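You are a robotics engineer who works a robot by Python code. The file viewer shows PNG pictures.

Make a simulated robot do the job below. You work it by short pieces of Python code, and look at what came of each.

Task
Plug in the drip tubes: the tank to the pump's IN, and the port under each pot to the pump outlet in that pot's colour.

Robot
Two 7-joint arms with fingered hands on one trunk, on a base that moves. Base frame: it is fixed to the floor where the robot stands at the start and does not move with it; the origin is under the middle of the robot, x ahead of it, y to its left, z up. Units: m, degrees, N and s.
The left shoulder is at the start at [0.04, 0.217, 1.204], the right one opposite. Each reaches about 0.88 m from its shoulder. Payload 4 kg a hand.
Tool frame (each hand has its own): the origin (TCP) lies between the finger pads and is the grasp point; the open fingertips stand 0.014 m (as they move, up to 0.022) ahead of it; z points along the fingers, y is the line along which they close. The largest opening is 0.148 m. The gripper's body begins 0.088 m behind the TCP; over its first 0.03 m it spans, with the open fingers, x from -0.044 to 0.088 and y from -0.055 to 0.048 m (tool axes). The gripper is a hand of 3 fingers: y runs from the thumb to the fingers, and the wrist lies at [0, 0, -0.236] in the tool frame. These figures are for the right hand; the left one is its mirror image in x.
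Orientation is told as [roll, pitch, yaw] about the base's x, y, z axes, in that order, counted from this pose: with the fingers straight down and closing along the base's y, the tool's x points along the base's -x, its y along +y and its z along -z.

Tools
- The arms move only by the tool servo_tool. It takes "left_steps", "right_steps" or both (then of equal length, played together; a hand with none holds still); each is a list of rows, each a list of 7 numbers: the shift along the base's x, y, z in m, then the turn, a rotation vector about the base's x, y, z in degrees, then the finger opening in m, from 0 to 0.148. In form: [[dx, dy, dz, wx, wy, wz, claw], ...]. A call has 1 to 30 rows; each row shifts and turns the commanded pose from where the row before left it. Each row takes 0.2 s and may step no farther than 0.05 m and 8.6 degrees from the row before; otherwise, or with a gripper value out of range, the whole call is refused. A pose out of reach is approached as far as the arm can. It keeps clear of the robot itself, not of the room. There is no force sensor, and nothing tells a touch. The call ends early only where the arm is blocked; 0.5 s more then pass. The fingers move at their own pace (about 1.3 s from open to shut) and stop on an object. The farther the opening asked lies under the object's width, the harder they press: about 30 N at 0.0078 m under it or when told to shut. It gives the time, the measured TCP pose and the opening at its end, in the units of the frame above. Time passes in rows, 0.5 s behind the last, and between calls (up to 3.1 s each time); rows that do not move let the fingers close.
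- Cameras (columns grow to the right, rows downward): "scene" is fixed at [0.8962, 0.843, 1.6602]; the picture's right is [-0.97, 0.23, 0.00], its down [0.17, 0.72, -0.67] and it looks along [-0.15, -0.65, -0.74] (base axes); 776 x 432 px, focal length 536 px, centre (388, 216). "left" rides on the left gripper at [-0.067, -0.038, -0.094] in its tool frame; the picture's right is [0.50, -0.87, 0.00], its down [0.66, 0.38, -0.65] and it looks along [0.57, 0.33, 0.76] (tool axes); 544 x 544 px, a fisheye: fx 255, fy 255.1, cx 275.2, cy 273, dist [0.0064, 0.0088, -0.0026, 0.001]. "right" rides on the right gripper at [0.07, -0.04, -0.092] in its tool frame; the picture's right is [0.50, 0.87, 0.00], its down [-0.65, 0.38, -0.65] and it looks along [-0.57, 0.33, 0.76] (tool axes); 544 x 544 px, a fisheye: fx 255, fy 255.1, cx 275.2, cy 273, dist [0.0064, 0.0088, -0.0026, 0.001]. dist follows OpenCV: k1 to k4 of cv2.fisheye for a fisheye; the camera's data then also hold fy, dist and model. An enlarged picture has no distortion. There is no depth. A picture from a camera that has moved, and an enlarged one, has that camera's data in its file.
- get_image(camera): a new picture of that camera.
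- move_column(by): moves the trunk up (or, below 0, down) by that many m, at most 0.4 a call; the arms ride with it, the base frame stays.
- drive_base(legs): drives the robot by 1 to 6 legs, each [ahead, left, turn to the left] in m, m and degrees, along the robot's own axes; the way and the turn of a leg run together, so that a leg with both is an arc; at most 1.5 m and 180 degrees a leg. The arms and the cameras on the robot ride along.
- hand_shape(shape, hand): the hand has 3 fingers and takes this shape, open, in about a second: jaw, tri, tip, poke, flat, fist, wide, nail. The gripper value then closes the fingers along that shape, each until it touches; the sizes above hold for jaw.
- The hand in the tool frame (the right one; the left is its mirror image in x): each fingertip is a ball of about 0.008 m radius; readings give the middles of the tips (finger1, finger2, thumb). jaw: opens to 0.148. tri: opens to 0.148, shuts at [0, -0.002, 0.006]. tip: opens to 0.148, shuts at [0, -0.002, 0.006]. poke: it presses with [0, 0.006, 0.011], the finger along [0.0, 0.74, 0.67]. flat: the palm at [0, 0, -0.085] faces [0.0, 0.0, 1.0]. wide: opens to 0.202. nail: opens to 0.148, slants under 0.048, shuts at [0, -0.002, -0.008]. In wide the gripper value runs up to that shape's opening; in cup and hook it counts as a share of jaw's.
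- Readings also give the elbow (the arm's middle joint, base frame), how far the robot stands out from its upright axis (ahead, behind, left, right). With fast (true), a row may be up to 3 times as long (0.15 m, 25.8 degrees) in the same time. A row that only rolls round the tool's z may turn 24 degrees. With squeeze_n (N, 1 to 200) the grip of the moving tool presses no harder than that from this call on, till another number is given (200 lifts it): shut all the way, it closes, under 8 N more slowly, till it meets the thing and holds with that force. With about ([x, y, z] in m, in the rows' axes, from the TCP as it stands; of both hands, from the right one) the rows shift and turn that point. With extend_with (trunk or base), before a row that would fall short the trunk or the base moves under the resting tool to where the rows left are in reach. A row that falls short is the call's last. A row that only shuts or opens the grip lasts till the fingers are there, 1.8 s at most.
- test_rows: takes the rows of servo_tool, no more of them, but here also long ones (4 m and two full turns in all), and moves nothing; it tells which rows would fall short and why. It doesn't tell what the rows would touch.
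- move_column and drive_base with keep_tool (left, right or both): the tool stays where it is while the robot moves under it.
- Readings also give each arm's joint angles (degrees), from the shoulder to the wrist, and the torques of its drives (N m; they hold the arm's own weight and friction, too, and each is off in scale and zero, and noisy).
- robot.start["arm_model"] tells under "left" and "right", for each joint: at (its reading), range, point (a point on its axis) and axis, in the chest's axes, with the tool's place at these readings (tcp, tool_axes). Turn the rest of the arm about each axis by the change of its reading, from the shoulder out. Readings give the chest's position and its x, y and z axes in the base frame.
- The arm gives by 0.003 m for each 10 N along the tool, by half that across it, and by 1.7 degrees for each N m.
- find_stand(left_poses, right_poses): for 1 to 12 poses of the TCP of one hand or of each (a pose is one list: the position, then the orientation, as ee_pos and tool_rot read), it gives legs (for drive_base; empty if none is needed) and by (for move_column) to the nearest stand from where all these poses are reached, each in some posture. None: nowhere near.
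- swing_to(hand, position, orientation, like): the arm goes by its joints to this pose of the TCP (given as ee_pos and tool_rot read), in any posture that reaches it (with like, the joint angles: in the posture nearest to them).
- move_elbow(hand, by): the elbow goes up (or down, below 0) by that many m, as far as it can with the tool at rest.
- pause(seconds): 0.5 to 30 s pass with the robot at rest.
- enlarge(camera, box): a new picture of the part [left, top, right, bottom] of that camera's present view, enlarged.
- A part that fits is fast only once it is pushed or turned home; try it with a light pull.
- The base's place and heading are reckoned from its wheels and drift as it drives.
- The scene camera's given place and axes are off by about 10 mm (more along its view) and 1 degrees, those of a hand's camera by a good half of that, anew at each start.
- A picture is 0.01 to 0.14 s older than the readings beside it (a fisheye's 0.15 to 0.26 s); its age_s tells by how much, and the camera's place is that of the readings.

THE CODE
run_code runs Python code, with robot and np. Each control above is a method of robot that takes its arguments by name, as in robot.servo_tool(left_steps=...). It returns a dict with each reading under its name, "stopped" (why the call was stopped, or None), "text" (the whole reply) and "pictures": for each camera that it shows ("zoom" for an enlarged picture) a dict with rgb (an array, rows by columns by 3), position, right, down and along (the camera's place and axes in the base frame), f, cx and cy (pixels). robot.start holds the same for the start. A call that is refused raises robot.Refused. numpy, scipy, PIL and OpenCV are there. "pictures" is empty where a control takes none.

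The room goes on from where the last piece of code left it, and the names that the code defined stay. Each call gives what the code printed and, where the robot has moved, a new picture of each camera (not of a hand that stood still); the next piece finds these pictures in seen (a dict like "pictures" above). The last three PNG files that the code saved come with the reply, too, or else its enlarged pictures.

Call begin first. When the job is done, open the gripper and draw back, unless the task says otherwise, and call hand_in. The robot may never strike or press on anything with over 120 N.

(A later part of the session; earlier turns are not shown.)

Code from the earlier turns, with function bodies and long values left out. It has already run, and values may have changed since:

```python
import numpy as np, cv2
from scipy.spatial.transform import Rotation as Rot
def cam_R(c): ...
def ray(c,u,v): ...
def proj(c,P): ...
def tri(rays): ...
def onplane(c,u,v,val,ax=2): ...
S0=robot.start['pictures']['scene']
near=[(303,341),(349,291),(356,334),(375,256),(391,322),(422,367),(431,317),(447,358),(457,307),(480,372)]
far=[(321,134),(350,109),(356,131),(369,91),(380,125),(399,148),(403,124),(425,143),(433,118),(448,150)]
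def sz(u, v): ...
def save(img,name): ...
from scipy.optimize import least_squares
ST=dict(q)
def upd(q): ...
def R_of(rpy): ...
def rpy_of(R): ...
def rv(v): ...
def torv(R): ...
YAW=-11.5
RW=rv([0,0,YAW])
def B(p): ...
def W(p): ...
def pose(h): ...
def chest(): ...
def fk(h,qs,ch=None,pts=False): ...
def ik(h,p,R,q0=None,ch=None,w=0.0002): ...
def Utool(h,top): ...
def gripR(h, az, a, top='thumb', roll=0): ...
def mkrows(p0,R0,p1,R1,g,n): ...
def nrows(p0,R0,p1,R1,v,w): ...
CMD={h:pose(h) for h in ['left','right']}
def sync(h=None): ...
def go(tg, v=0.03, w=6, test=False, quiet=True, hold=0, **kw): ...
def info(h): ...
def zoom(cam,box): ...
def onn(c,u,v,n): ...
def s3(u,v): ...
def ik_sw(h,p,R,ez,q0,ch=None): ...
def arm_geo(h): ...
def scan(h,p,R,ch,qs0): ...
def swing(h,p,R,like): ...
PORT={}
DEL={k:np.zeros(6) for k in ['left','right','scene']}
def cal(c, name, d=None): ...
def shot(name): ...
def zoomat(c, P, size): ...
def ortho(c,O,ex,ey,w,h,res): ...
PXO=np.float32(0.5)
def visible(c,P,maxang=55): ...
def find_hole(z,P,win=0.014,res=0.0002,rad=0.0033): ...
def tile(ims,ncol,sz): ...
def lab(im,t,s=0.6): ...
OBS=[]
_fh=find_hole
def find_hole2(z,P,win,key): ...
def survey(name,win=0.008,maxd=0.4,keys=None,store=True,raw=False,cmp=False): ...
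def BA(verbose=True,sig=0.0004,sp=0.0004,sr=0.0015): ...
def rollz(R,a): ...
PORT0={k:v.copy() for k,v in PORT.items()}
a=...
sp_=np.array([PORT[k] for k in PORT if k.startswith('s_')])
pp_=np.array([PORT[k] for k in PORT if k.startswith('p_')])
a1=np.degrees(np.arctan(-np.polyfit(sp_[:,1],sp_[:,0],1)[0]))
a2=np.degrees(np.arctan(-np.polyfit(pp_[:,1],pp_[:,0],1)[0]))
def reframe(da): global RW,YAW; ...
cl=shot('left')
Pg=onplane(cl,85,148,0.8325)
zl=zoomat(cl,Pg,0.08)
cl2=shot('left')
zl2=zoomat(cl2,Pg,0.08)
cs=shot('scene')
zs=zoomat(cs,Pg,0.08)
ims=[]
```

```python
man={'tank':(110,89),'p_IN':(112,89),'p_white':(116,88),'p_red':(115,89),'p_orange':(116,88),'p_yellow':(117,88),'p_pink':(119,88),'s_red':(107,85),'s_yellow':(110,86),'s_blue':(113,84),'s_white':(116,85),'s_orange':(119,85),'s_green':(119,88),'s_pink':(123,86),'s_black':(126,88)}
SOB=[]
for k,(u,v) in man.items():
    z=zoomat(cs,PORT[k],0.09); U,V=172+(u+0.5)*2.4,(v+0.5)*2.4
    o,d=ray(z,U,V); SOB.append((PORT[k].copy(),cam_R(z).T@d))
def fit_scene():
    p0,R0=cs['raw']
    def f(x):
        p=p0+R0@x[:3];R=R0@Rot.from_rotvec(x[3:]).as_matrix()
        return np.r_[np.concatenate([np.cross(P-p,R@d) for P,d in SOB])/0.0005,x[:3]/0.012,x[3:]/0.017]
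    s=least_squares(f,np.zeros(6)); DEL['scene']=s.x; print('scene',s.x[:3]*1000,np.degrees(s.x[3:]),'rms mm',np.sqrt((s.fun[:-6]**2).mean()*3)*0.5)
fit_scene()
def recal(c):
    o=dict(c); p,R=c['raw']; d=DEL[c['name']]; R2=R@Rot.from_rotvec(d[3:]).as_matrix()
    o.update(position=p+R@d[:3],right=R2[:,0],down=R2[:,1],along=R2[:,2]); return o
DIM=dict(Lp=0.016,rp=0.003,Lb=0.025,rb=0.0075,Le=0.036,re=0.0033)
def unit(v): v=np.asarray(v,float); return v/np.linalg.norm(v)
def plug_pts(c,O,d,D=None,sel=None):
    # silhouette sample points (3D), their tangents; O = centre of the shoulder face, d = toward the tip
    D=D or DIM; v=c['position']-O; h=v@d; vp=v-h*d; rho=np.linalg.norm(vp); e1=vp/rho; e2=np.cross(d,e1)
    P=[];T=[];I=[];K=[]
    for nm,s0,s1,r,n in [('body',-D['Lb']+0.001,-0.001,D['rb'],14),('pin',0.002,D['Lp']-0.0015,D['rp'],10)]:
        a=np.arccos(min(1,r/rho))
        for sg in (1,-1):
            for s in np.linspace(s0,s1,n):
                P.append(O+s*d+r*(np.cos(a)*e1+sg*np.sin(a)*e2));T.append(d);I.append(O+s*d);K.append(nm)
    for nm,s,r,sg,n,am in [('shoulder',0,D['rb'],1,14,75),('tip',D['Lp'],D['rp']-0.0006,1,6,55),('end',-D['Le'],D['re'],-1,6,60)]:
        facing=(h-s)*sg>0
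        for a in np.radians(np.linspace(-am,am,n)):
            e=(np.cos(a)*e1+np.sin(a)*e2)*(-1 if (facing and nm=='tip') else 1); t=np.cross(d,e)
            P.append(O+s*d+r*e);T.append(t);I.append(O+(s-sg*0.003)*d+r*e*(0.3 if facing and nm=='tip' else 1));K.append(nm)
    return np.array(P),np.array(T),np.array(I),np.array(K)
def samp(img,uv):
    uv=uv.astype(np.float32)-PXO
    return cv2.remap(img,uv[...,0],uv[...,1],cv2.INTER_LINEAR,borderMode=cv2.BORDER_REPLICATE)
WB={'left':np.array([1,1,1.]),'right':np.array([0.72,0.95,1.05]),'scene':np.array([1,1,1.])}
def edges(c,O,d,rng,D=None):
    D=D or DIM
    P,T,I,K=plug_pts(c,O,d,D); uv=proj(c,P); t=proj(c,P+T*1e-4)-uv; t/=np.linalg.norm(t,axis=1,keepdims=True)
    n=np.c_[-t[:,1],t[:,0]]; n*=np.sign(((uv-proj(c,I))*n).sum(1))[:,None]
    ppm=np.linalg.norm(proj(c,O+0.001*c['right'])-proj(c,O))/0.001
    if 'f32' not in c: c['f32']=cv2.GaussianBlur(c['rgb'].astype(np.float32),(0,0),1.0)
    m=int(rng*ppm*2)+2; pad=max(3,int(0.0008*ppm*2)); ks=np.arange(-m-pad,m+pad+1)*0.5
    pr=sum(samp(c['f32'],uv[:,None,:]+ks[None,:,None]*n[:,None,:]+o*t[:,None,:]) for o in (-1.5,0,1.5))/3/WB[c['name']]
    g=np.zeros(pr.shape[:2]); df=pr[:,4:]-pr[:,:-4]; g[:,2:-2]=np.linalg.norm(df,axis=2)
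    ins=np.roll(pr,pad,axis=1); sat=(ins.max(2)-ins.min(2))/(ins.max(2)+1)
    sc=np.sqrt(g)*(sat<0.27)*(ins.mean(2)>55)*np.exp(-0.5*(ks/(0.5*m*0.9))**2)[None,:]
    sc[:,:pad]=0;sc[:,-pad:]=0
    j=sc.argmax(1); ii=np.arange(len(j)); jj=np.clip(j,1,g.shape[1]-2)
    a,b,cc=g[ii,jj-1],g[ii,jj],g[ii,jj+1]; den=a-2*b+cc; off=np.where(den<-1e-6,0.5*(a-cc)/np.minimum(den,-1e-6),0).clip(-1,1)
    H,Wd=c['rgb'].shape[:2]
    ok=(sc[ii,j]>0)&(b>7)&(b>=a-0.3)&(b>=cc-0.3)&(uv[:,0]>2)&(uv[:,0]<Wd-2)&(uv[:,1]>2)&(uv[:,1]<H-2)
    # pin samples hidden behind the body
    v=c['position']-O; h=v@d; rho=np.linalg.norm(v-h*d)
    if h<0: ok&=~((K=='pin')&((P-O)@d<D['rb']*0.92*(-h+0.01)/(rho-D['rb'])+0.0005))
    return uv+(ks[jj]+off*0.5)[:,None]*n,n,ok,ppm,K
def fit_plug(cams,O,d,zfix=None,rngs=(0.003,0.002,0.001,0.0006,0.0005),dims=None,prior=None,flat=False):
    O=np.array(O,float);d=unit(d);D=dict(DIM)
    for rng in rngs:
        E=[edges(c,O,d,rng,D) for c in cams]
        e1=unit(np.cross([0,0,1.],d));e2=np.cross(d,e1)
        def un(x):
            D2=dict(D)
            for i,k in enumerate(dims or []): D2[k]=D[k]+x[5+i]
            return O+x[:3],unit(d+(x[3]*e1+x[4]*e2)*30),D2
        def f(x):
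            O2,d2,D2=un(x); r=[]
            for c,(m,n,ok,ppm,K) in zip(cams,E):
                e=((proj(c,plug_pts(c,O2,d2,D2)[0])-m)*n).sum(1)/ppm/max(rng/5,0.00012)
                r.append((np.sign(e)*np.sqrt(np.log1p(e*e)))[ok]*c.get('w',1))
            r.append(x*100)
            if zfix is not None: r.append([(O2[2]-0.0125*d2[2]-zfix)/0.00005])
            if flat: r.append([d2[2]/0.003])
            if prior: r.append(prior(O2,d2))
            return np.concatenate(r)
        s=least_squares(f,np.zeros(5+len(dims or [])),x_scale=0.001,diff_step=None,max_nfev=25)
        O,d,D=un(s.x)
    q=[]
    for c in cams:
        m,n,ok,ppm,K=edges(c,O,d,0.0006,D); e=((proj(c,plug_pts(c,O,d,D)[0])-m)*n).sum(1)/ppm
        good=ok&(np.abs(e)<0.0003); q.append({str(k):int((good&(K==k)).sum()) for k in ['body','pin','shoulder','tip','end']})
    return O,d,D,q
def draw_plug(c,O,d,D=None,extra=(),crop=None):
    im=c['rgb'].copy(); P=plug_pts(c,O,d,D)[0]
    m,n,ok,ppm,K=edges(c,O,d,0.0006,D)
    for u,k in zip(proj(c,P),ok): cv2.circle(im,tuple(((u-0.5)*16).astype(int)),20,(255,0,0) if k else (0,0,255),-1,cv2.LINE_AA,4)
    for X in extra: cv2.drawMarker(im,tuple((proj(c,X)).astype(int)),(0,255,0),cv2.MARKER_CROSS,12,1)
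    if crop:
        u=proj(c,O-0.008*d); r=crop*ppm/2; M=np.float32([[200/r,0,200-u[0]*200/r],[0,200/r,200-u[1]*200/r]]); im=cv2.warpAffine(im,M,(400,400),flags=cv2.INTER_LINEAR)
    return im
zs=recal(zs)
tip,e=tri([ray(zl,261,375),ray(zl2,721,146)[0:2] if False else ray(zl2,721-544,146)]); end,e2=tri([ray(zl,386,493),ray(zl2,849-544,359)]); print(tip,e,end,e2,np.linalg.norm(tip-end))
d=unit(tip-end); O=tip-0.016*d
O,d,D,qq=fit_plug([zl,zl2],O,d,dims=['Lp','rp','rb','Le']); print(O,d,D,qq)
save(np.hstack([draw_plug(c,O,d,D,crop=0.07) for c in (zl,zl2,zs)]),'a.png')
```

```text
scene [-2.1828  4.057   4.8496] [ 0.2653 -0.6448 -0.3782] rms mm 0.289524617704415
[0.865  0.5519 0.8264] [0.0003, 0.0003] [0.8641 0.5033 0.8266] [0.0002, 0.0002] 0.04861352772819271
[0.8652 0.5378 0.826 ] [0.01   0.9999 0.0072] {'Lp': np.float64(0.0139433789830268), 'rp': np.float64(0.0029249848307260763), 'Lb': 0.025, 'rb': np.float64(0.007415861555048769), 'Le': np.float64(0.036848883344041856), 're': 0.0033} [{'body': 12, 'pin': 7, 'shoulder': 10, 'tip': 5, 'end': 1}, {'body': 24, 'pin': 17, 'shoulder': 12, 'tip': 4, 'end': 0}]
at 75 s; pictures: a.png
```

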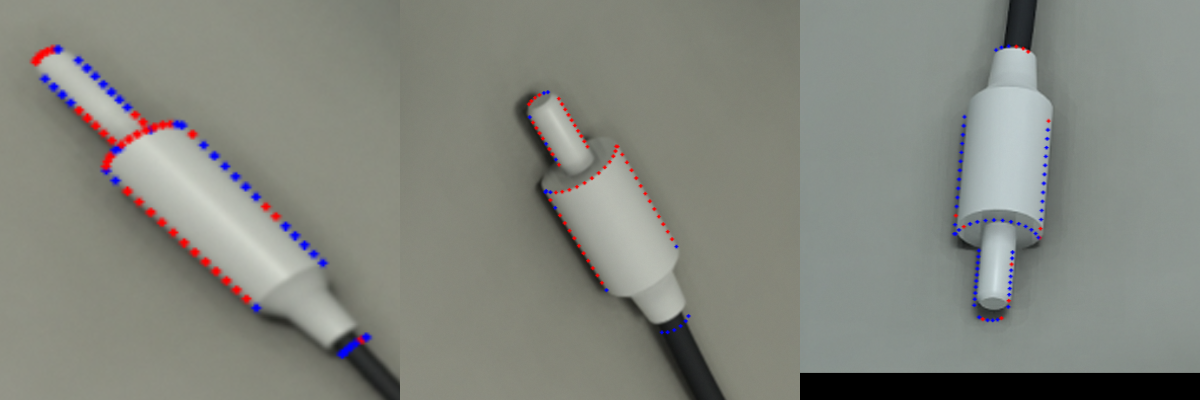

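```python
DIM.update(Lp=0.014,rp=0.00295,rb=0.00745,Le=0.035,Lb=0.0245)
ZP=0.8272
def topview(c,n0=0.48,n1=1.06,t0=-0.27,t1=0.72,z=ZP-0.003,res=0.001,grid=True):
    im,xs,ys=ortho(c,[(n0+n1)/2,(t0+t1)/2,z],[0,-1,0],[-1,0,0],t1-t0,n1-n0,res); im=np.ascontiguousarray(im)
    st=0.1 if t1-t0>0.35 else 0.02
    if grid:
        for t in np.arange(np.ceil(t0/st)*st,t1,st):
            x=int((t1-t)/res); cv2.line(im,(x,0),(x,8),(255,255,0),1); cv2.putText(im,'%.2f'%t,(x-16,22),0,0.4,(255,255,0),1)
        for n in np.arange(np.ceil(n0/st)*st,n1,st):
            y=int((n1-n)/res); cv2.line(im,(0,y),(8,y),(255,255,0),1); cv2.putText(im,'%.2f'%n,(10,y+4),0,0.4,(255,255,0),1)
    return im
c0=cal(S0,'scene'); save(topview(c0),'a.png')
TUBE={}
for i,(a,b) in enumerate(zip(near,far)):
    TUBE[i+1]={'left':onplane(c0,*a,ZP),'right':onplane(c0,*b,ZP)}; print(i+1,TUBE[i+1])
q=upd(robot.move_column(by=-0.05)); sync(); print(ST['chest position'],ST['trunk travel left (down, up)'])
tg={'left':([0.85,0.52,0.93],gripR('left',90,50),0.03)}
go({'left':([0.80,0.60,0.98],gripR('left',40,48),0.03)}); info('left')
print(go(tg,test=True))
```

```text
1 {'left': array([0.8656, 0.5206, 0.8272]), 'right': array([ 0.857 , -0.0371,  0.8272])}
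2 {'left': array([0.7871, 0.4212, 0.8272]), 'right': array([ 0.7874, -0.1334,  0.8272])}
3 {'left': array([0.7745, 0.5112, 0.8272]), 'right': array([ 0.7725, -0.0445,  0.8272])}
4 {'left': array([0.7369, 0.3417, 0.8272]), 'right': array([ 0.7376, -0.2093,  0.8272])}
5 {'left': array([0.7128, 0.4902, 0.8272]), 'right': array([ 0.7134, -0.0649,  0.8272])}
6 {'left': array([0.6655, 0.5778, 0.8272]), 'right': array([0.6718, 0.0235, 0.8272])}
7 {'left': array([0.6413, 0.4833, 0.8272]), 'right': array([ 0.6567, -0.066 ,  0.8272])}
8 {'left': array([0.6223, 0.5635, 0.8272]), 'right': array([0.6091, 0.0084, 0.8272])}
9 {'left': array([0.5925, 0.4648, 0.8272]), 'right': array([ 0.5806, -0.0862,  0.8272])}
10 {'left': array([0.571 , 0.591 , 0.8272]), 'right': array([0.5577, 0.0362, 0.8272])}
[0.289, 0.1919, 1.1613] [-0.33, 0.176]
left [0.7993 0.5989 0.9781] q [93.8, 55.2, -99.1, 122.5, 85.4, -122.9, -30.3] elbow [0.531 0.731 1.17 ] gap 0.0305
every row is in reach
left fingertips at the last pose, as now bent (base frame): [[0.915, 0.363, 0.92], [0.939, 0.359, 0.92], [0.93, 0.38, 0.941]]
at 78 s; pictures: scene, right, left, a.png
```

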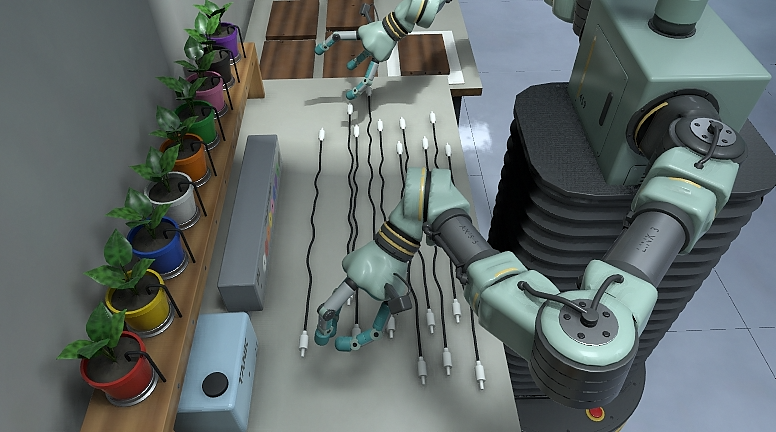

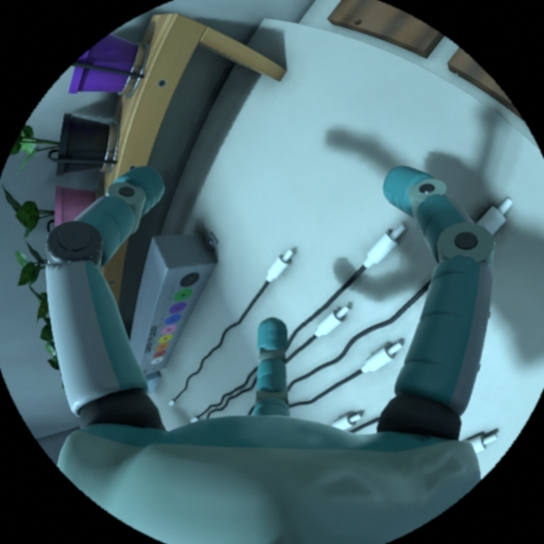

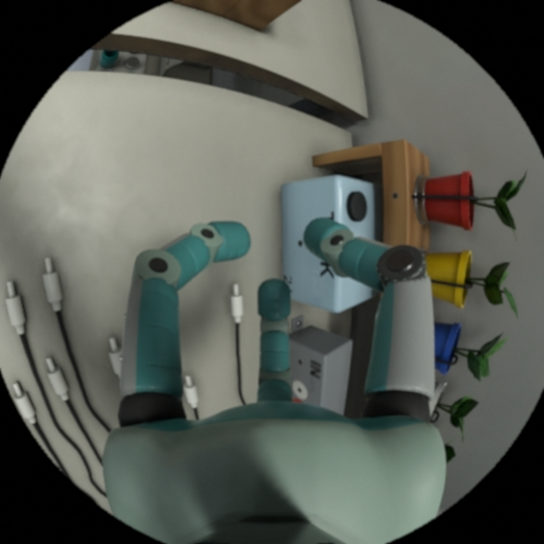

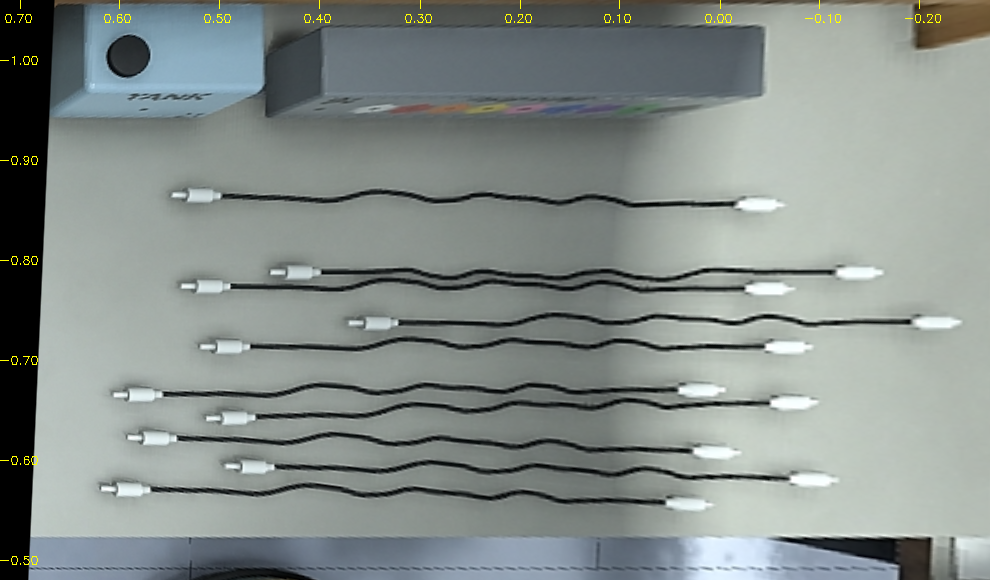

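```python
go(tg); info('left')
def tips(h):
    p,R=pose(h); return p+np.array(ST[h+'_fingertips'])@R.T
def pickpose(h,O,d,a,s=-0.016,zt=None,r=0.0225):
    # side fingertips straddle the plug at axial place s, ball centres at height zt
    az=np.degrees(np.arctan2(d[1],d[0])); R=gripR(h,az,a); dh=unit([d[0],d[1],0])
    mid=O+s*dh; mid[2]=zt
    return mid-R@np.array([0,r/2,0.0055]),R
O1=np.array([0.8652,0.5378,ZP]); d1=np.array([0.01,1,0])
p,R=pickpose('left',O1,d1,50,zt=ZP+0.03)
go({'left':(p,R,None)}); info('left')
c=shot('left'); z=zoomat(c,O1-0.01*d1,0.07); zs=zoomat(shot('scene'),O1,0.16)
O,d,D,qq=fit_plug([z],O1,d1,flat=True); print(O,d,qq)
print(tips('left'))
save(np.hstack([draw_plug(z,O,d),cv2.resize(zs['rgb'],(977,544))]),'a.png')
```

```text
left [0.8505 0.5208 0.9277] q [95.4, 15.5, -117.7, 67.6, 125.6, -136.8, 11.9] elbow [0.651 0.518 1.179] gap 0.0302
left [0.865  0.5243 0.8667] q [86.3, 13.3, -113.8, 57.4, 113.3, -130.7, 3.8] elbow [0.653 0.505 1.12 ] gap 0.0302
[0.8648 0.5377 0.8242] [0.0109 0.9999 0.0003] [{'body': 15, 'pin': 5, 'shoulder': 4, 'tip': 6, 'end': 6}]
[[0.8449 0.5224 0.8551]
 [0.8843 0.5221 0.8542]
 [0.866  0.5436 0.8802]]
at 83 s; pictures: scene, left, a.png
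```

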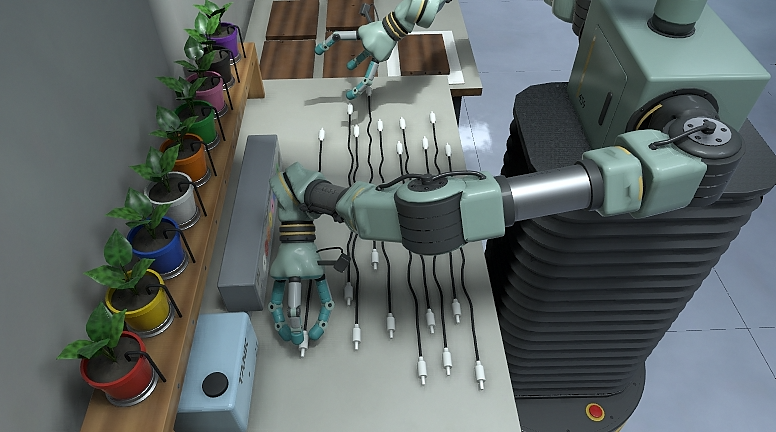

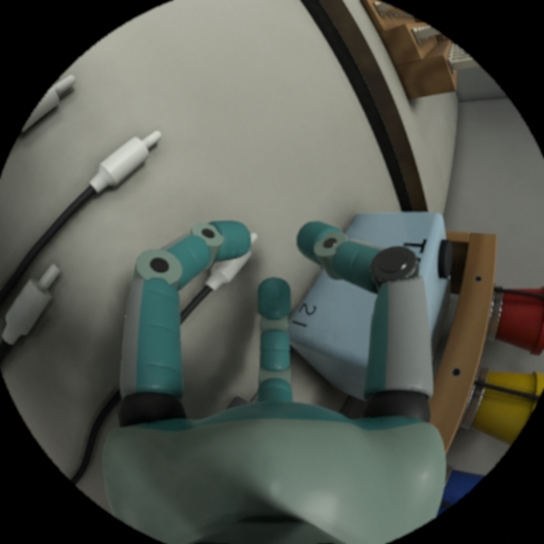

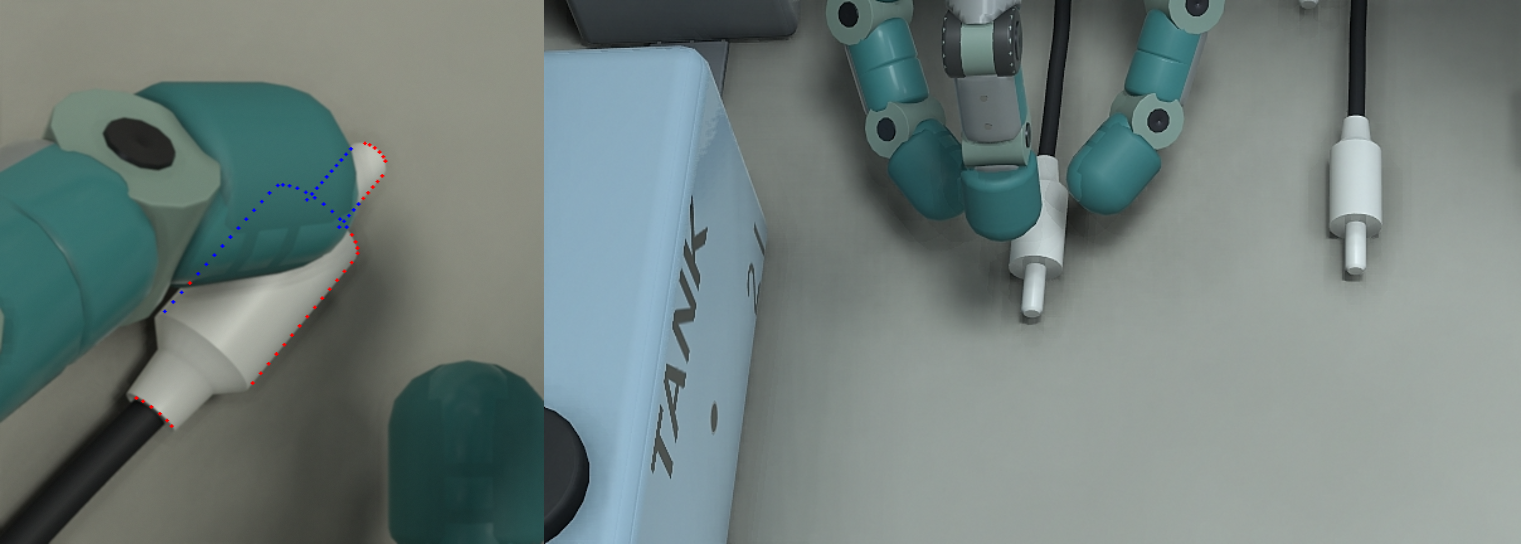

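```python
def fix(hs,tol=0.0007,rtol=0.4,n=2):
    hs=[hs] if isinstance(hs,str) else hs
    for i in range(n):
        tg={}
        for h in hs:
            p,R=pose(h); pt,Rt=CMD[h]
            if np.linalg.norm(p-pt)>tol or np.linalg.norm(torv(R@Rt.T))>rtol:
                CMD[h]=(p,R); tg[h]=(pt,Rt,None)
        if not tg: return
        go(tg,v=0.01)
p,R=pickpose('left',O1,d1,52,s=-0.017,zt=0.840)
go({'left':(p,R,None)},v=0.01); fix('left')
for zt in [0.832,0.829,0.827,0.825]:
    p,R=pickpose('left',O1,d1,52,s=-0.017,zt=zt)
    go({'left':(p,R,None)},v=0.003)
    print(zt,'err',((pose('left')[0]-p)*1000).round(1),'tips z',tips('left')[:,2],ST['left_fingertips'],ST['left_joint torques'])
c=shot('left'); z=zoomat(c,O1-0.01*d1,0.08); zs=zoomat(shot('scene'),O1,0.12)
save(np.hstack([z['rgb'],zs['rgb'][:,150:626].repeat(1,0) if False else cv2.resize(zs['rgb'][:,150:626],(600,544))]),'a.png')
```

```text
0.832 err [-1.1 -1.  -0.5] tips z [0.832  0.8313 0.8579] [[-0.02, 0.0104, 0.0059], [0.0194, 0.0108, 0.0064], [0.0007, -0.0227, 0.0061]] [17.79, -0.49, 4.1, -1.34, -0.89, -0.58, -0.25]
0.829 err [-0.1  0.  -0.1] tips z [0.8294 0.8287 0.8553] [[-0.02, 0.0104, 0.0059], [0.0194, 0.0108, 0.0064], [0.0007, -0.0227, 0.0061]] [17.68, -0.45, 4.08, -1.24, -0.78, -0.55, -0.16]
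0.827 err [-2.4 -0.2  0. ] tips z [0.8273 0.8276 0.8534] [[-0.0199, 0.0107, 0.0058], [0.0203, 0.01, 0.0062], [0.0007, -0.0227, 0.0061]] [16.37, -0.13, 3.92, -0.78, -0.45, -0.06, -0.23]
0.825 err [-0.8 -2.6  2.6] tips z [0.8279 0.8282 0.8541] [[-0.0199, 0.0107, 0.0058], [0.0203, 0.01, 0.0062], [0.0007, -0.0227, 0.0061]] [14.01, -0.26, 3.87, -0.84, 0.32, 0.69, -0.2]
at 88 s; pictures: scene, left, a.png
```

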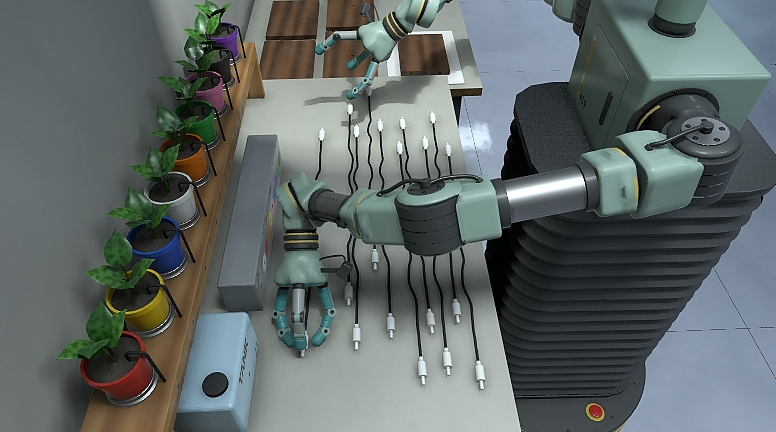

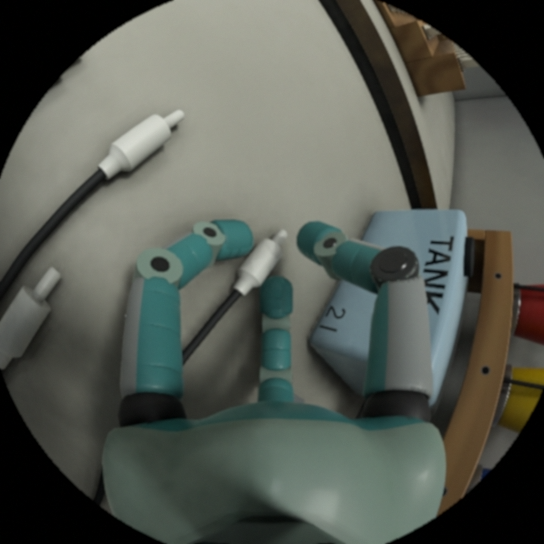

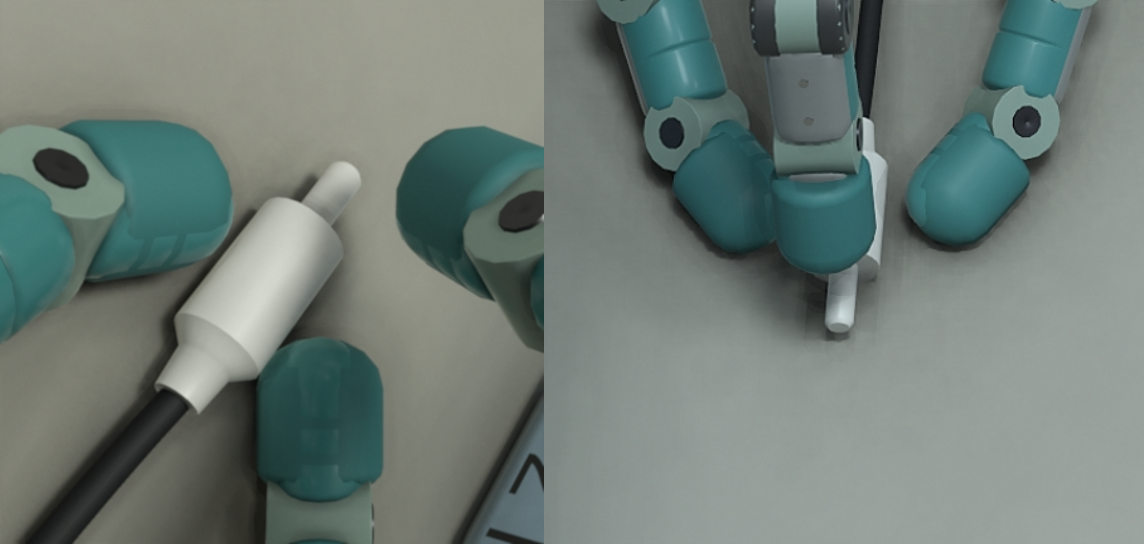

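```python
def grip(h,g,**kw):
    go({h:(None,None,g)},hold=1,**kw)
    print(h,'gap',ST[h+'_finger_gap'],'tips',ST[h+'_fingertips'])
def inhand(h,O,d):
    p,R=pose(h); return R.T@(O-p),R.T@d
def look(h,O,d,scene=True,name='a.png',**kw):
    c=shot(h); z=zoomat(c,O-0.008*d,0.075)
    O2,d2,D,qq=fit_plug([z],O,d,**kw)
    ims=[draw_plug(z,O2,d2)]
    if scene:
        zs=zoomat(shot('scene'),O2,0.10); ims.append(cv2.resize(draw_plug(zs,O2,d2)[:,172:604],(544,544)))
    if name: save(np.hstack(ims),name)
    o,dd=inhand(h,O2,d2); print('plug',O2,d2,qq,'in hand',o,dd,'angle to z %.1f'%np.degrees(np.arccos(dd[2])))
    return O2,d2
go({'left':(CMD['left'][0]+[0,0,0.001],None,None)})
grip('left',0.015)
print(tips('left'),ST['left_joint torques'])
O,d=look('left',O1,d1)
```

```text
left gap 0.0176 tips [[-0.0117, 0.0044, 0.0031], [0.0131, 0.0041, 0.0042], [0.0003, -0.0091, 0.0019]]
[[0.8524 0.5234 0.8319]
 [0.8773 0.5243 0.8315]
 [0.8645 0.5306 0.8433]] [18.36, -0.28, 3.77, -1.4, -0.8, -0.78, -0.22]
plug [0.8642 0.5391 0.8279] [ 0.0088  0.9997 -0.0243] [{'body': 7, 'pin': 6, 'shoulder': 6, 'tip': 6, 'end': 6}] in hand [-0.     -0.0021  0.0181] [ 0.0037 -0.5935  0.8048] angle to z 36.4
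at 91 s; pictures: scene, left, a.png
```

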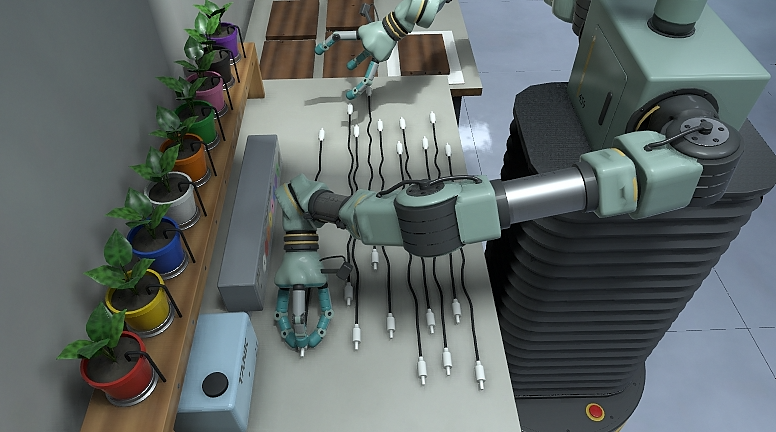

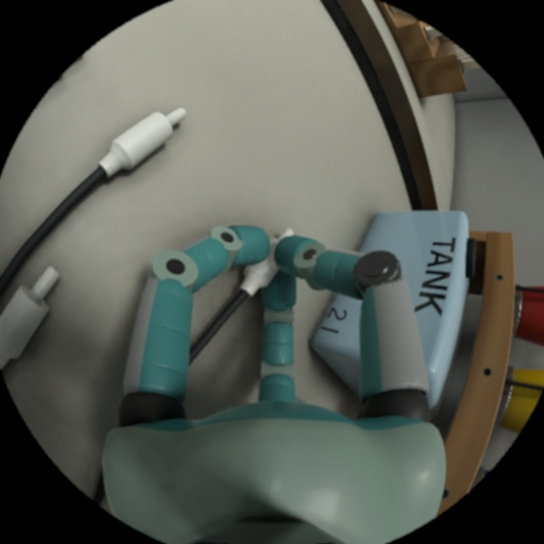

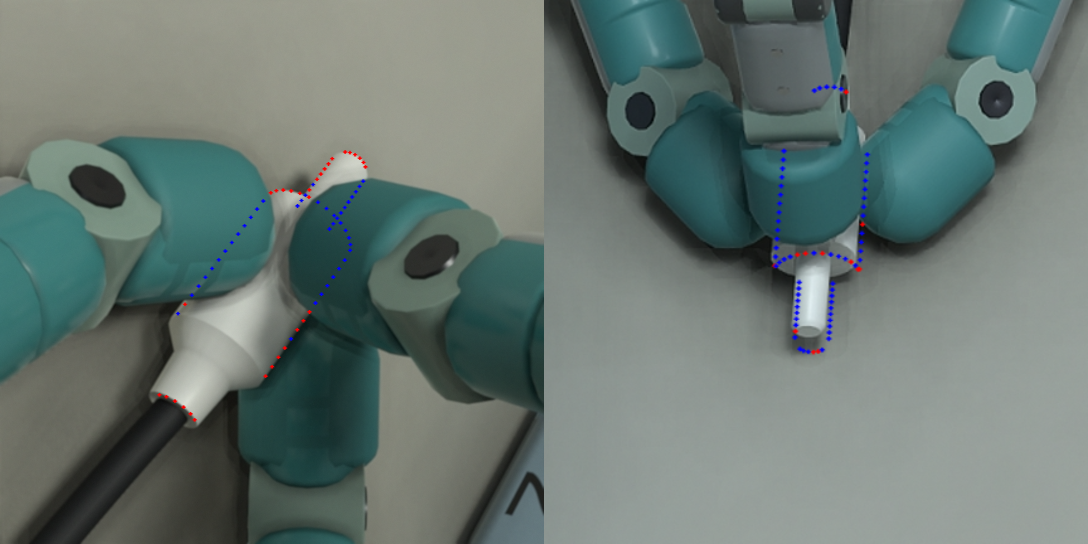

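```python
def world(h,o,dd):
    p,R=pose(h); return p+R@o,R@dd
ih=inhand('left',O,d)
go({'left':(CMD['left'][0]+[0,-0.005,0.02],None,None)},v=0.006)
print(ST['left_fingertips'],ST['left_finger_gap'])
O,d=look('left',*world('left',*ih))
```

```text
[[-0.0133, 0.005, 0.0047], [0.0133, 0.0047, 0.0046], [0.0001, -0.0119, 0.0044]] 0.015
plug [0.8646 0.5369 0.8438] [-0.0152  0.9995  0.0285] [{'body': 13, 'pin': 5, 'shoulder': 6, 'tip': 5, 'end': 6}] in hand [ 0.0005 -0.0013  0.0244] [-0.0203 -0.6351  0.7722] angle to z 39.5
at 94 s; pictures: scene, left, a.png
```

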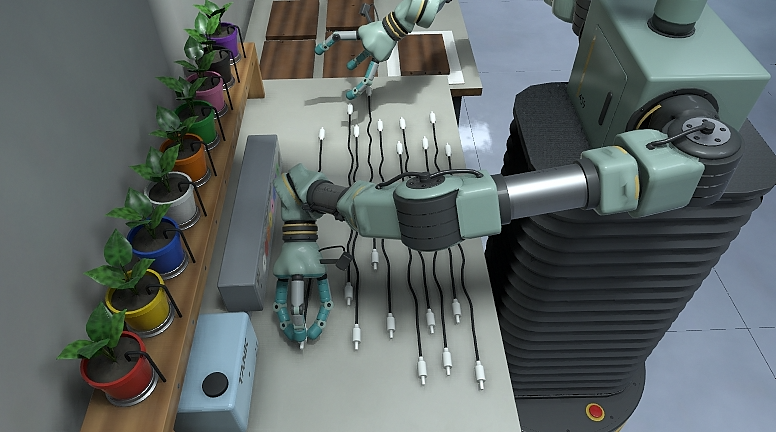

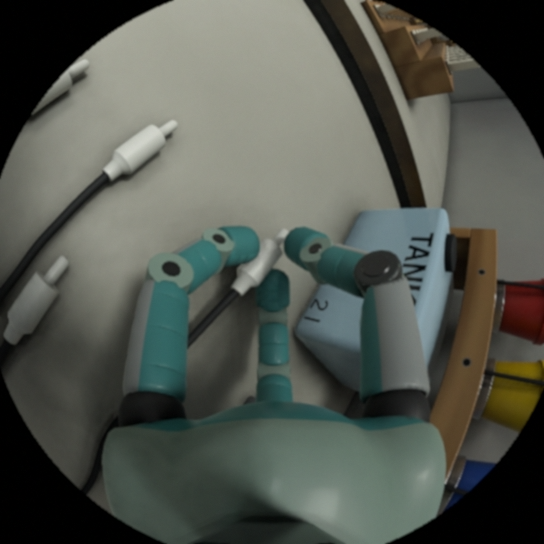

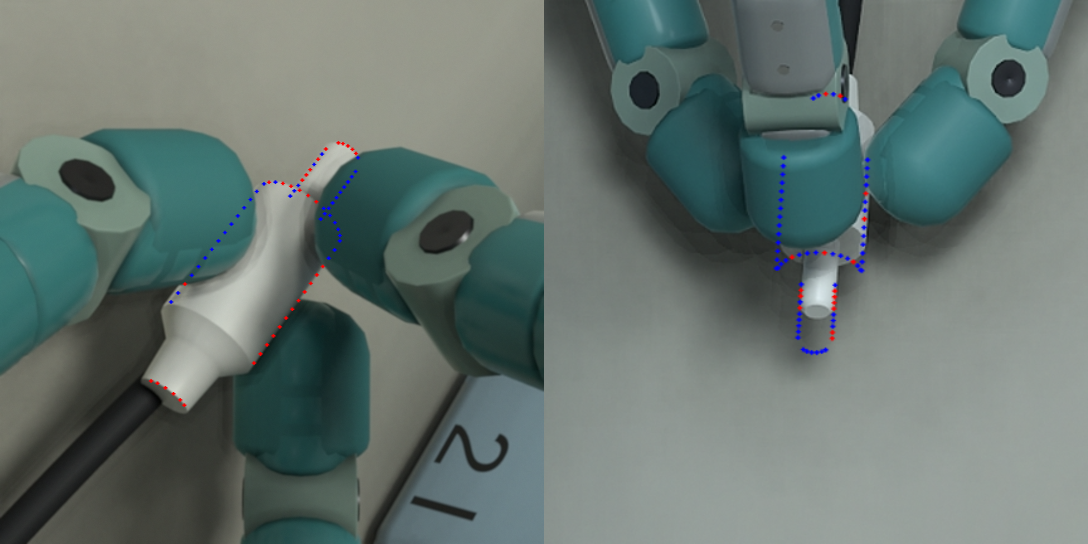

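```python
c=shot('left'); z=zoomat(c,O-0.008*d,0.075); zs=zoomat(shot('scene'),O,0.10)
T=tips('left'); print(T)
def score(qq): return sum(sum(x.values()) for x in qq)
res=[]
mid=(T[0]+T[1])/2
for pit in [0,10,20,30]:
    dd=np.array([0,np.cos(np.radians(pit)),-np.sin(np.radians(pit))])
    for s in [0.013,0.016]:
        O2,d2,D,qq=fit_plug([z,zs],mid+s*dd+[0,0,-0.001],dd); res.append((score(qq),O2,d2,qq)); print(pit,s,score(qq),O2,d2)
_,O,d,qq=max(res,key=lambda a:a[0]); print(qq,inhand('left',O,d))
print('tip dist',[np.linalg.norm(np.cross(t-O,d)).round(4) for t in T],[((t-O)@d).round(4) for t in T])
save(np.hstack([draw_plug(z,O,d),cv2.resize(draw_plug(zs,O,d)[:,172:604],(544,544))]),'a.png')
```

```text
[[0.8506 0.5175 0.8508]
 [0.8772 0.5175 0.8512]
 [0.8641 0.5276 0.8644]]
0 0.013 34 [0.8634 0.5308 0.8493] [0.0109 0.9999 0.0089]
0 0.016 48 [0.8635 0.5331 0.8487] [0.0043 0.9987 0.0507]
10 0.013 39 [0.8638 0.5308 0.8468] [ 0.0557  0.9584 -0.28  ]
10 0.016 43 [0.8638 0.531  0.8469] [ 0.0455  0.969  -0.2429]
20 0.013 38 [0.8639 0.5308 0.8465] [ 0.064   0.9453 -0.3199]
20 0.016 29 [0.8643 0.5343 0.8443] [ 0.0404  0.97   -0.2399]
30 0.013 26 [0.8638 0.5283 0.8463] [ 0.1083  0.7986 -0.592 ]
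30 0.016 35 [0.8646 0.5318 0.8418] [ 0.1161  0.7458 -0.6559]
[{'body': 1, 'pin': 6, 'shoulder': 1, 'tip': 2, 'end': 1}, {'body': 8, 'pin': 18, 'shoulder': 3, 'tip': 6, 'end': 2}] (array([-0.0005, -0.0029,  0.0184]), array([-0.0007, -0.6522,  0.758 ]))
tip dist [np.float64(0.0132), np.float64(0.0142), np.float64(0.016)] [np.float64(-0.0155), np.float64(-0.0154), np.float64(-0.0047)]
at 94 s; pictures: a.png
```

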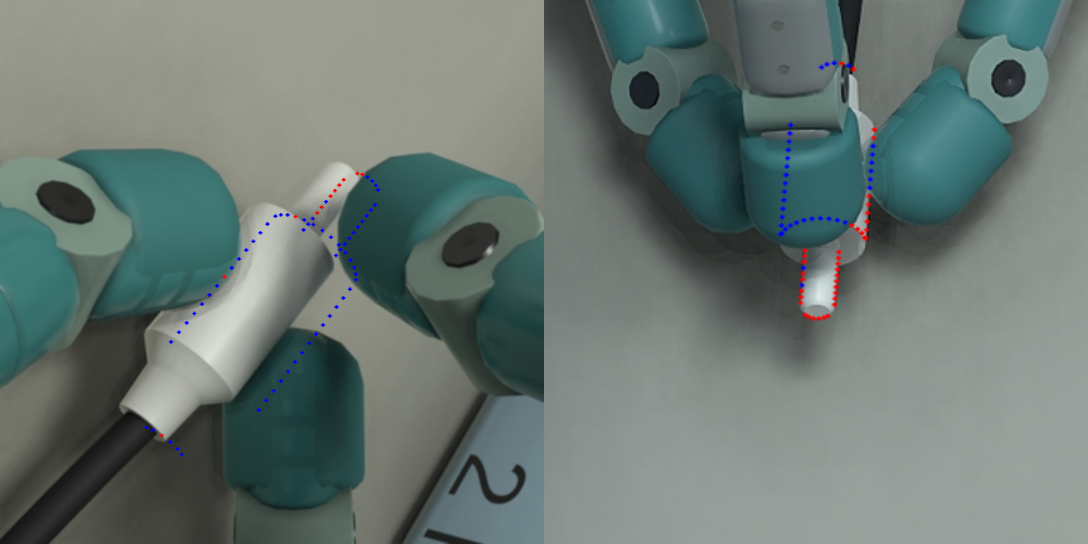

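```python
def rest(s=0.6): upd(robot.pause(seconds=s))
rest(1.0); print(ST['left_fingertips'],ST['left_finger_gap']); T=tips('left'); print(T)
c=shot('left'); z=zoomat(c,O-0.008*d,0.075); zs=zoomat(shot('scene'),O,0.10)
res=[]
for pit in [0,12,24]:
    dd=np.array([0,np.cos(np.radians(pit)),-np.sin(np.radians(pit))])
    for dz in [-0.002,-0.006]:
        O2,d2,D,qq=fit_plug([z],mid+0.016*dd+[0,0,dz],dd,rngs=(0.004,0.003,0.002,0.001,0.0006,0.0005)); res.append((score(qq),O2,d2,qq)); print(pit,dz,score(qq),O2,d2)
_,O,d,qq=max(res,key=lambda a:a[0]); print(qq,inhand('left',O,d))
print('tip dist',[np.linalg.norm(np.cross(t-O,d)).round(4) for t in T],[((t-O)@d).round(4) for t in T])
save(np.hstack([draw_plug(z,O,d,extra=T),cv2.resize(draw_plug(zs,O,d,extra=T)[:,172:604],(544,544))]),'a.png')
```

```text
[[-0.0136, 0.0077, 0.0063], [0.0141, 0.0081, 0.0057], [0.0004, -0.0152, 0.0059]] 0.0142
[[0.8501 0.5174 0.848 ]
 [0.8778 0.5165 0.8481]
 [0.8641 0.531  0.8664]]
0 -0.002 38 [0.8639 0.5361 0.8445] [0.0121 0.9939 0.1092]
0 -0.006 37 [0.8639 0.5361 0.8445] [0.0135 0.994  0.1086]
12 -0.002 34 [0.8685 0.5411 0.838 ] [-0.0363  0.9894  0.1408]
12 -0.006 25 [0.866  0.5334 0.8412] [ 0.1644  0.9804 -0.1084]
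24 -0.002 14 [0.8674 0.5373 0.8354] [ 0.2195  0.7379 -0.6383]
24 -0.006 16 [0.8564 0.5234 0.8514] [ 0.1346  0.8466 -0.515 ]
[{'body': 13, 'pin': 6, 'shoulder': 9, 'tip': 4, 'end': 6}] (array([ 0.0001, -0.001 ,  0.0233]), array([ 0.0072, -0.6955,  0.7185]))
tip dist [np.float64(0.0147), np.float64(0.0152), np.float64(0.0223)] [np.float64(-0.0184), np.float64(-0.0189), np.float64(-0.0027)]
at 95 s; pictures: scene, a.png
```

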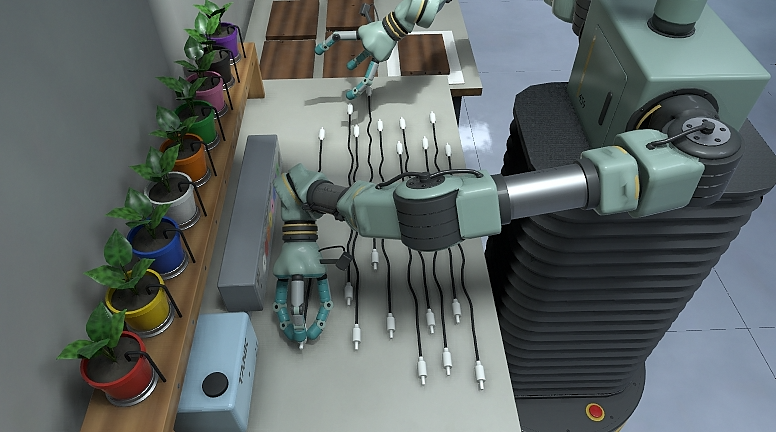

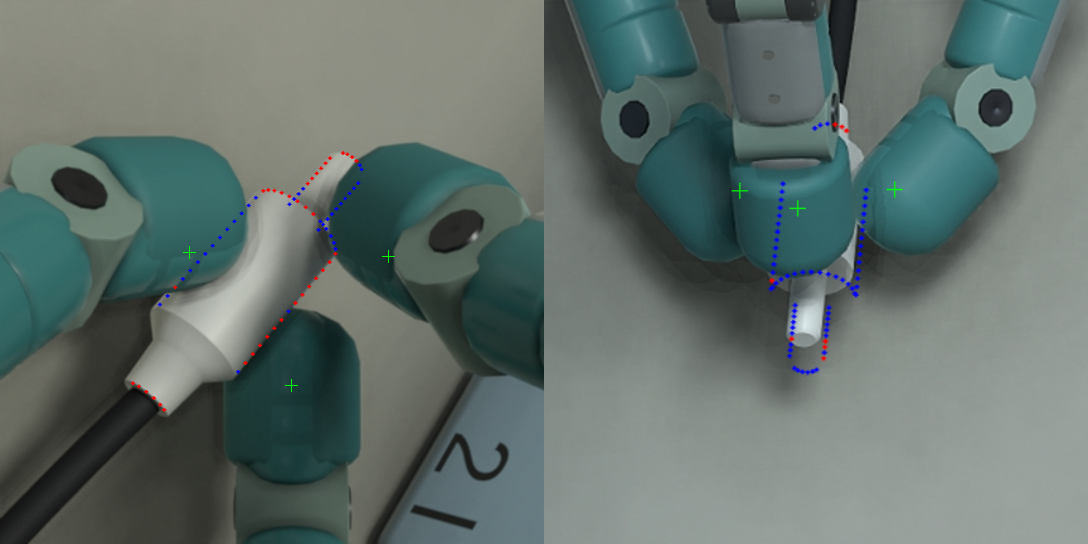

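```python
ims=[]
a,o=survey('left',win=0.006); ims+=a
for p,az,a_,rr in [([0.86,-0.10,1.0],-50,50,0),([0.85,-0.06,0.95],-90,50,0),([0.85,-0.04,0.90],-90,45,0),([0.84,-0.05,1.0],-40,15,0),([0.86,0.0,1.0],0,20,0),([0.86,0.02,1.0],40,50,0),([0.84,0.0,0.97],0,80,0)]:
    ok=go({'right':(p,rollz(gripR('right',az,a_),rr),0.09)}); info('right')
    if not ok: break
    rest(0.5); a,o=survey('right',win=0.006,maxd=0.35); ims+=a
BA()
for k in ['p_black','p_IN','tank','s_purple','s_red']: print(k,PORT[k])
save(tile(ims,14,70),'a.png')
```

```text
right [ 0.8593 -0.1003  0.999 ] q [96.0, 39.0, -98.9, 102.4, 91.6, -127.6, -25.8] elbow [ 0.581 -0.187  1.181] gap 0.0897
right [ 0.8499 -0.0604  0.9491] q [97.6, 14.6, -116.6, 67.1, 125.4, -137.9, 9.5] elbow [ 0.639 -0.052  1.188] gap 0.0897
right [ 0.8509 -0.04    0.9009] q [92.0, 14.1, -112.7, 64.9, 119.8, -132.2, 6.9] elbow [ 0.639 -0.045  1.156] gap 0.0897
right [ 0.8393 -0.0493  1.0007] q [93.1, 39.2, -80.7, 87.5, 119.4, -123.6, -52.4] elbow [ 0.577 -0.192  1.176] gap 0.0897
right [ 0.8593 -0.0007  1.0002] q [84.4, 37.8, -67.5, 91.7, 109.7, -117.5, -92.8] elbow [ 0.585 -0.186  1.135] gap 0.0897
right [0.8593 0.0201 1.001 ] q [56.9, 47.1, -39.2, 103.5, 94.8, -80.3, -156.5] elbow [ 0.509 -0.235  1.032] gap 0.0897
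right [0.8389 0.0003 0.9711] q [22.0, 31.3, -25.5, 126.9, 14.5, -74.3, -117.7] elbow [ 0.422 -0.157  0.868] gap 0.0897
n 137 rms mm 0.10 max 0.38 view rms 0.47 0.119
left [ -0.08   2.33 -15.91] [0.9  0.22 0.18] sd [0.5 0.4 0.4] [0.07 0.08 0.08]
right [ 1.32 11.08 -0.05] [ 0.16  0.04 -0.39] sd [0.3 0.3 0.3] [0.05 0.06 0.06]
scene [-0. -0.  0.] [-0.  0.  0.] sd [6. 6. 6.] [0.69 0.69 0.69]
p_black [0.942  0.086  0.8601]
p_IN [0.9409 0.4265 0.8603]
tank [0.9404 0.5944 0.8601]
s_purple [ 1.0121 -0.1459  0.9551]
s_red [1.0098 0.6548 0.9552]
at 117 s; pictures: scene, right, a.png
```

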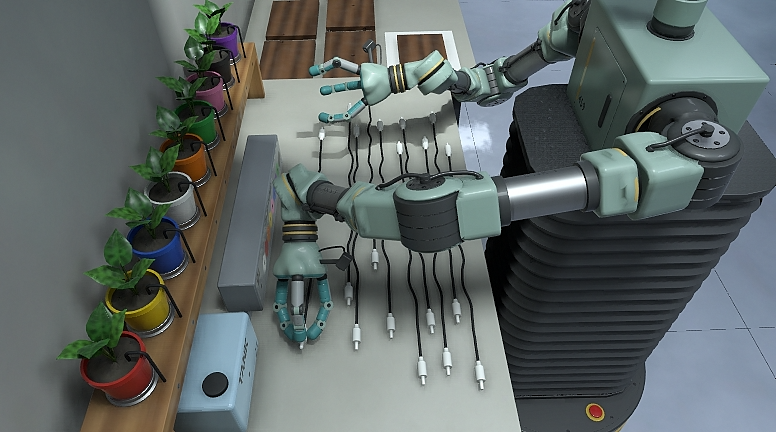

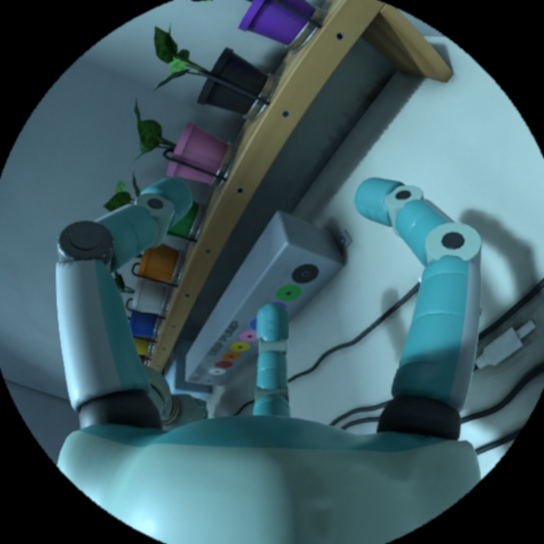

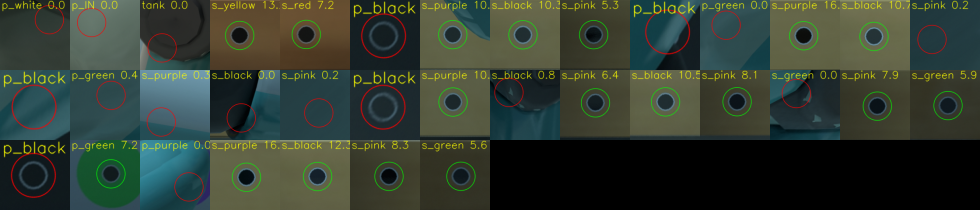

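```python
_BA=BA
def BA2(**kw):
    s=DEL['scene'].copy(); _BA(**kw); DEL['scene']=s
fit_scene()
def elbow(h): return W(ST[h+'_elbow'])
def elbow_to(h,z):
    by=z-elbow(h)[2]
    if abs(by)>0.02:
        q=upd(robot.move_elbow(hand=h,by=float(by)))
        if q['stopped']: print('elbow',q['stopped'])
elbow_to('right',1.05); info('right')
go({'right':([0.82,-0.08,1.0],gripR('right',-30,55),0.03)}); info('right')
ih=inhand('left',O,d)
grip('left',0.0,squeeze_n=10); rest(1.0); print(ST['left_fingertips'],ST['left_finger_gap'])
def multifit(cams,h,pits=(0,12,24,36),show=True):
    T=tips(h); p,R=pose(h); mid=(T[0]+T[1])/2; res=[]
    for pit in pits:
        dd=R@np.array([0,-np.sin(np.radians(40-pit)),np.cos(np.radians(40-pit))])
        for dy in [0.0,0.003]:
            O2,d2,D,qq=fit_plug(cams,mid+0.016*dd+R@[0,dy,0],dd,rngs=(0.004,0.003,0.002,0.001,0.0006,0.0005)); res.append((score(qq),O2,d2,qq))
            if show: print(pit,dy,score(qq),*inhand(h,O2,d2))
    _,O,d,qq=max(res,key=lambda a:a[0]); o,dd=inhand(h,O,d); print(qq,o,dd,'angle %.1f'%np.degrees(np.arccos(dd[2])))
    print('tip dist',np.array([np.linalg.norm(np.cross(t-O,d)) for t in T]),'axial',(T-O)@d)
    return O,d
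c=shot('left'); z=zoomat(c,O-0.008*d,0.075); zs=zoomat(shot('scene'),O,0.10)
O,d=multifit([z],'left'); T=tips('left')
save(np.hstack([draw_plug(z,O,d,extra=T),cv2.resize(draw_plug(zs,O,d,extra=T)[:,172:604],(544,544))]),'a.png')
```

```text
scene [-2.1828  4.057   4.8496] [ 0.2653 -0.6448 -0.3782] rms mm 0.289524617704415
right [0.8395 0.001  0.9709] q [64.1, 53.1, -87.2, 126.9, 10.4, -85.8, -62.9] elbow [ 0.496 -0.252  1.051] gap 0.0897
right [ 0.8191 -0.0793  1.0003] q [73.4, 47.9, -71.4, 123.9, 77.0, -134.2, -42.6] elbow [ 0.535 -0.235  1.087] gap 0.0304
left gap 0.0002 tips [[-0.0065, 0.0043, 0.0062], [0.0053, 0.0037, 0.006], [-0.0002, -0.0043, 0.0062]]
[[-0.0062, 0.0043, 0.0054], [0.0059, 0.0043, 0.0051], [0.0001, -0.0042, 0.0066]] 0.0002
0 0.0 3 [-0.0004 -0.0122  0.0223] [-0.0221 -0.6097  0.7923]
0 0.003 7 [-0.0135 -0.0186  0.0035] [-0.064 -0.664  0.745]
12 0.0 4 [-0.0121 -0.0224  0.0095] [ 0.0969 -0.5673  0.8178]
12 0.003 3 [0.0049 0.0099 0.0286] [-0.0835 -0.5494  0.8314]
24 0.0 2 [-0.006  -0.0051  0.0135] [-0.214  -0.1855  0.9591]
24 0.003 3 [-0.0007  0.005   0.0198] [-0.0153 -0.2811  0.9596]
36 0.0 0 [0.0019 0.0001 0.0228] [ 0.0333 -0.1381  0.9899]
36 0.003 13 [-0.0132 -0.0017  0.006 ] [ 0.1167 -0.069   0.9908]
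[{'body': 2, 'pin': 0, 'shoulder': 4, 'tip': 6, 'end': 1}] [-0.0132 -0.0017  0.006 ] [ 0.1167 -0.069   0.9908] angle 7.8
tip dist [0.0092 0.02   0.0134] axial [-0.0002  0.0009  0.0023]
at 124 s; pictures: scene, right, left, a.png
```

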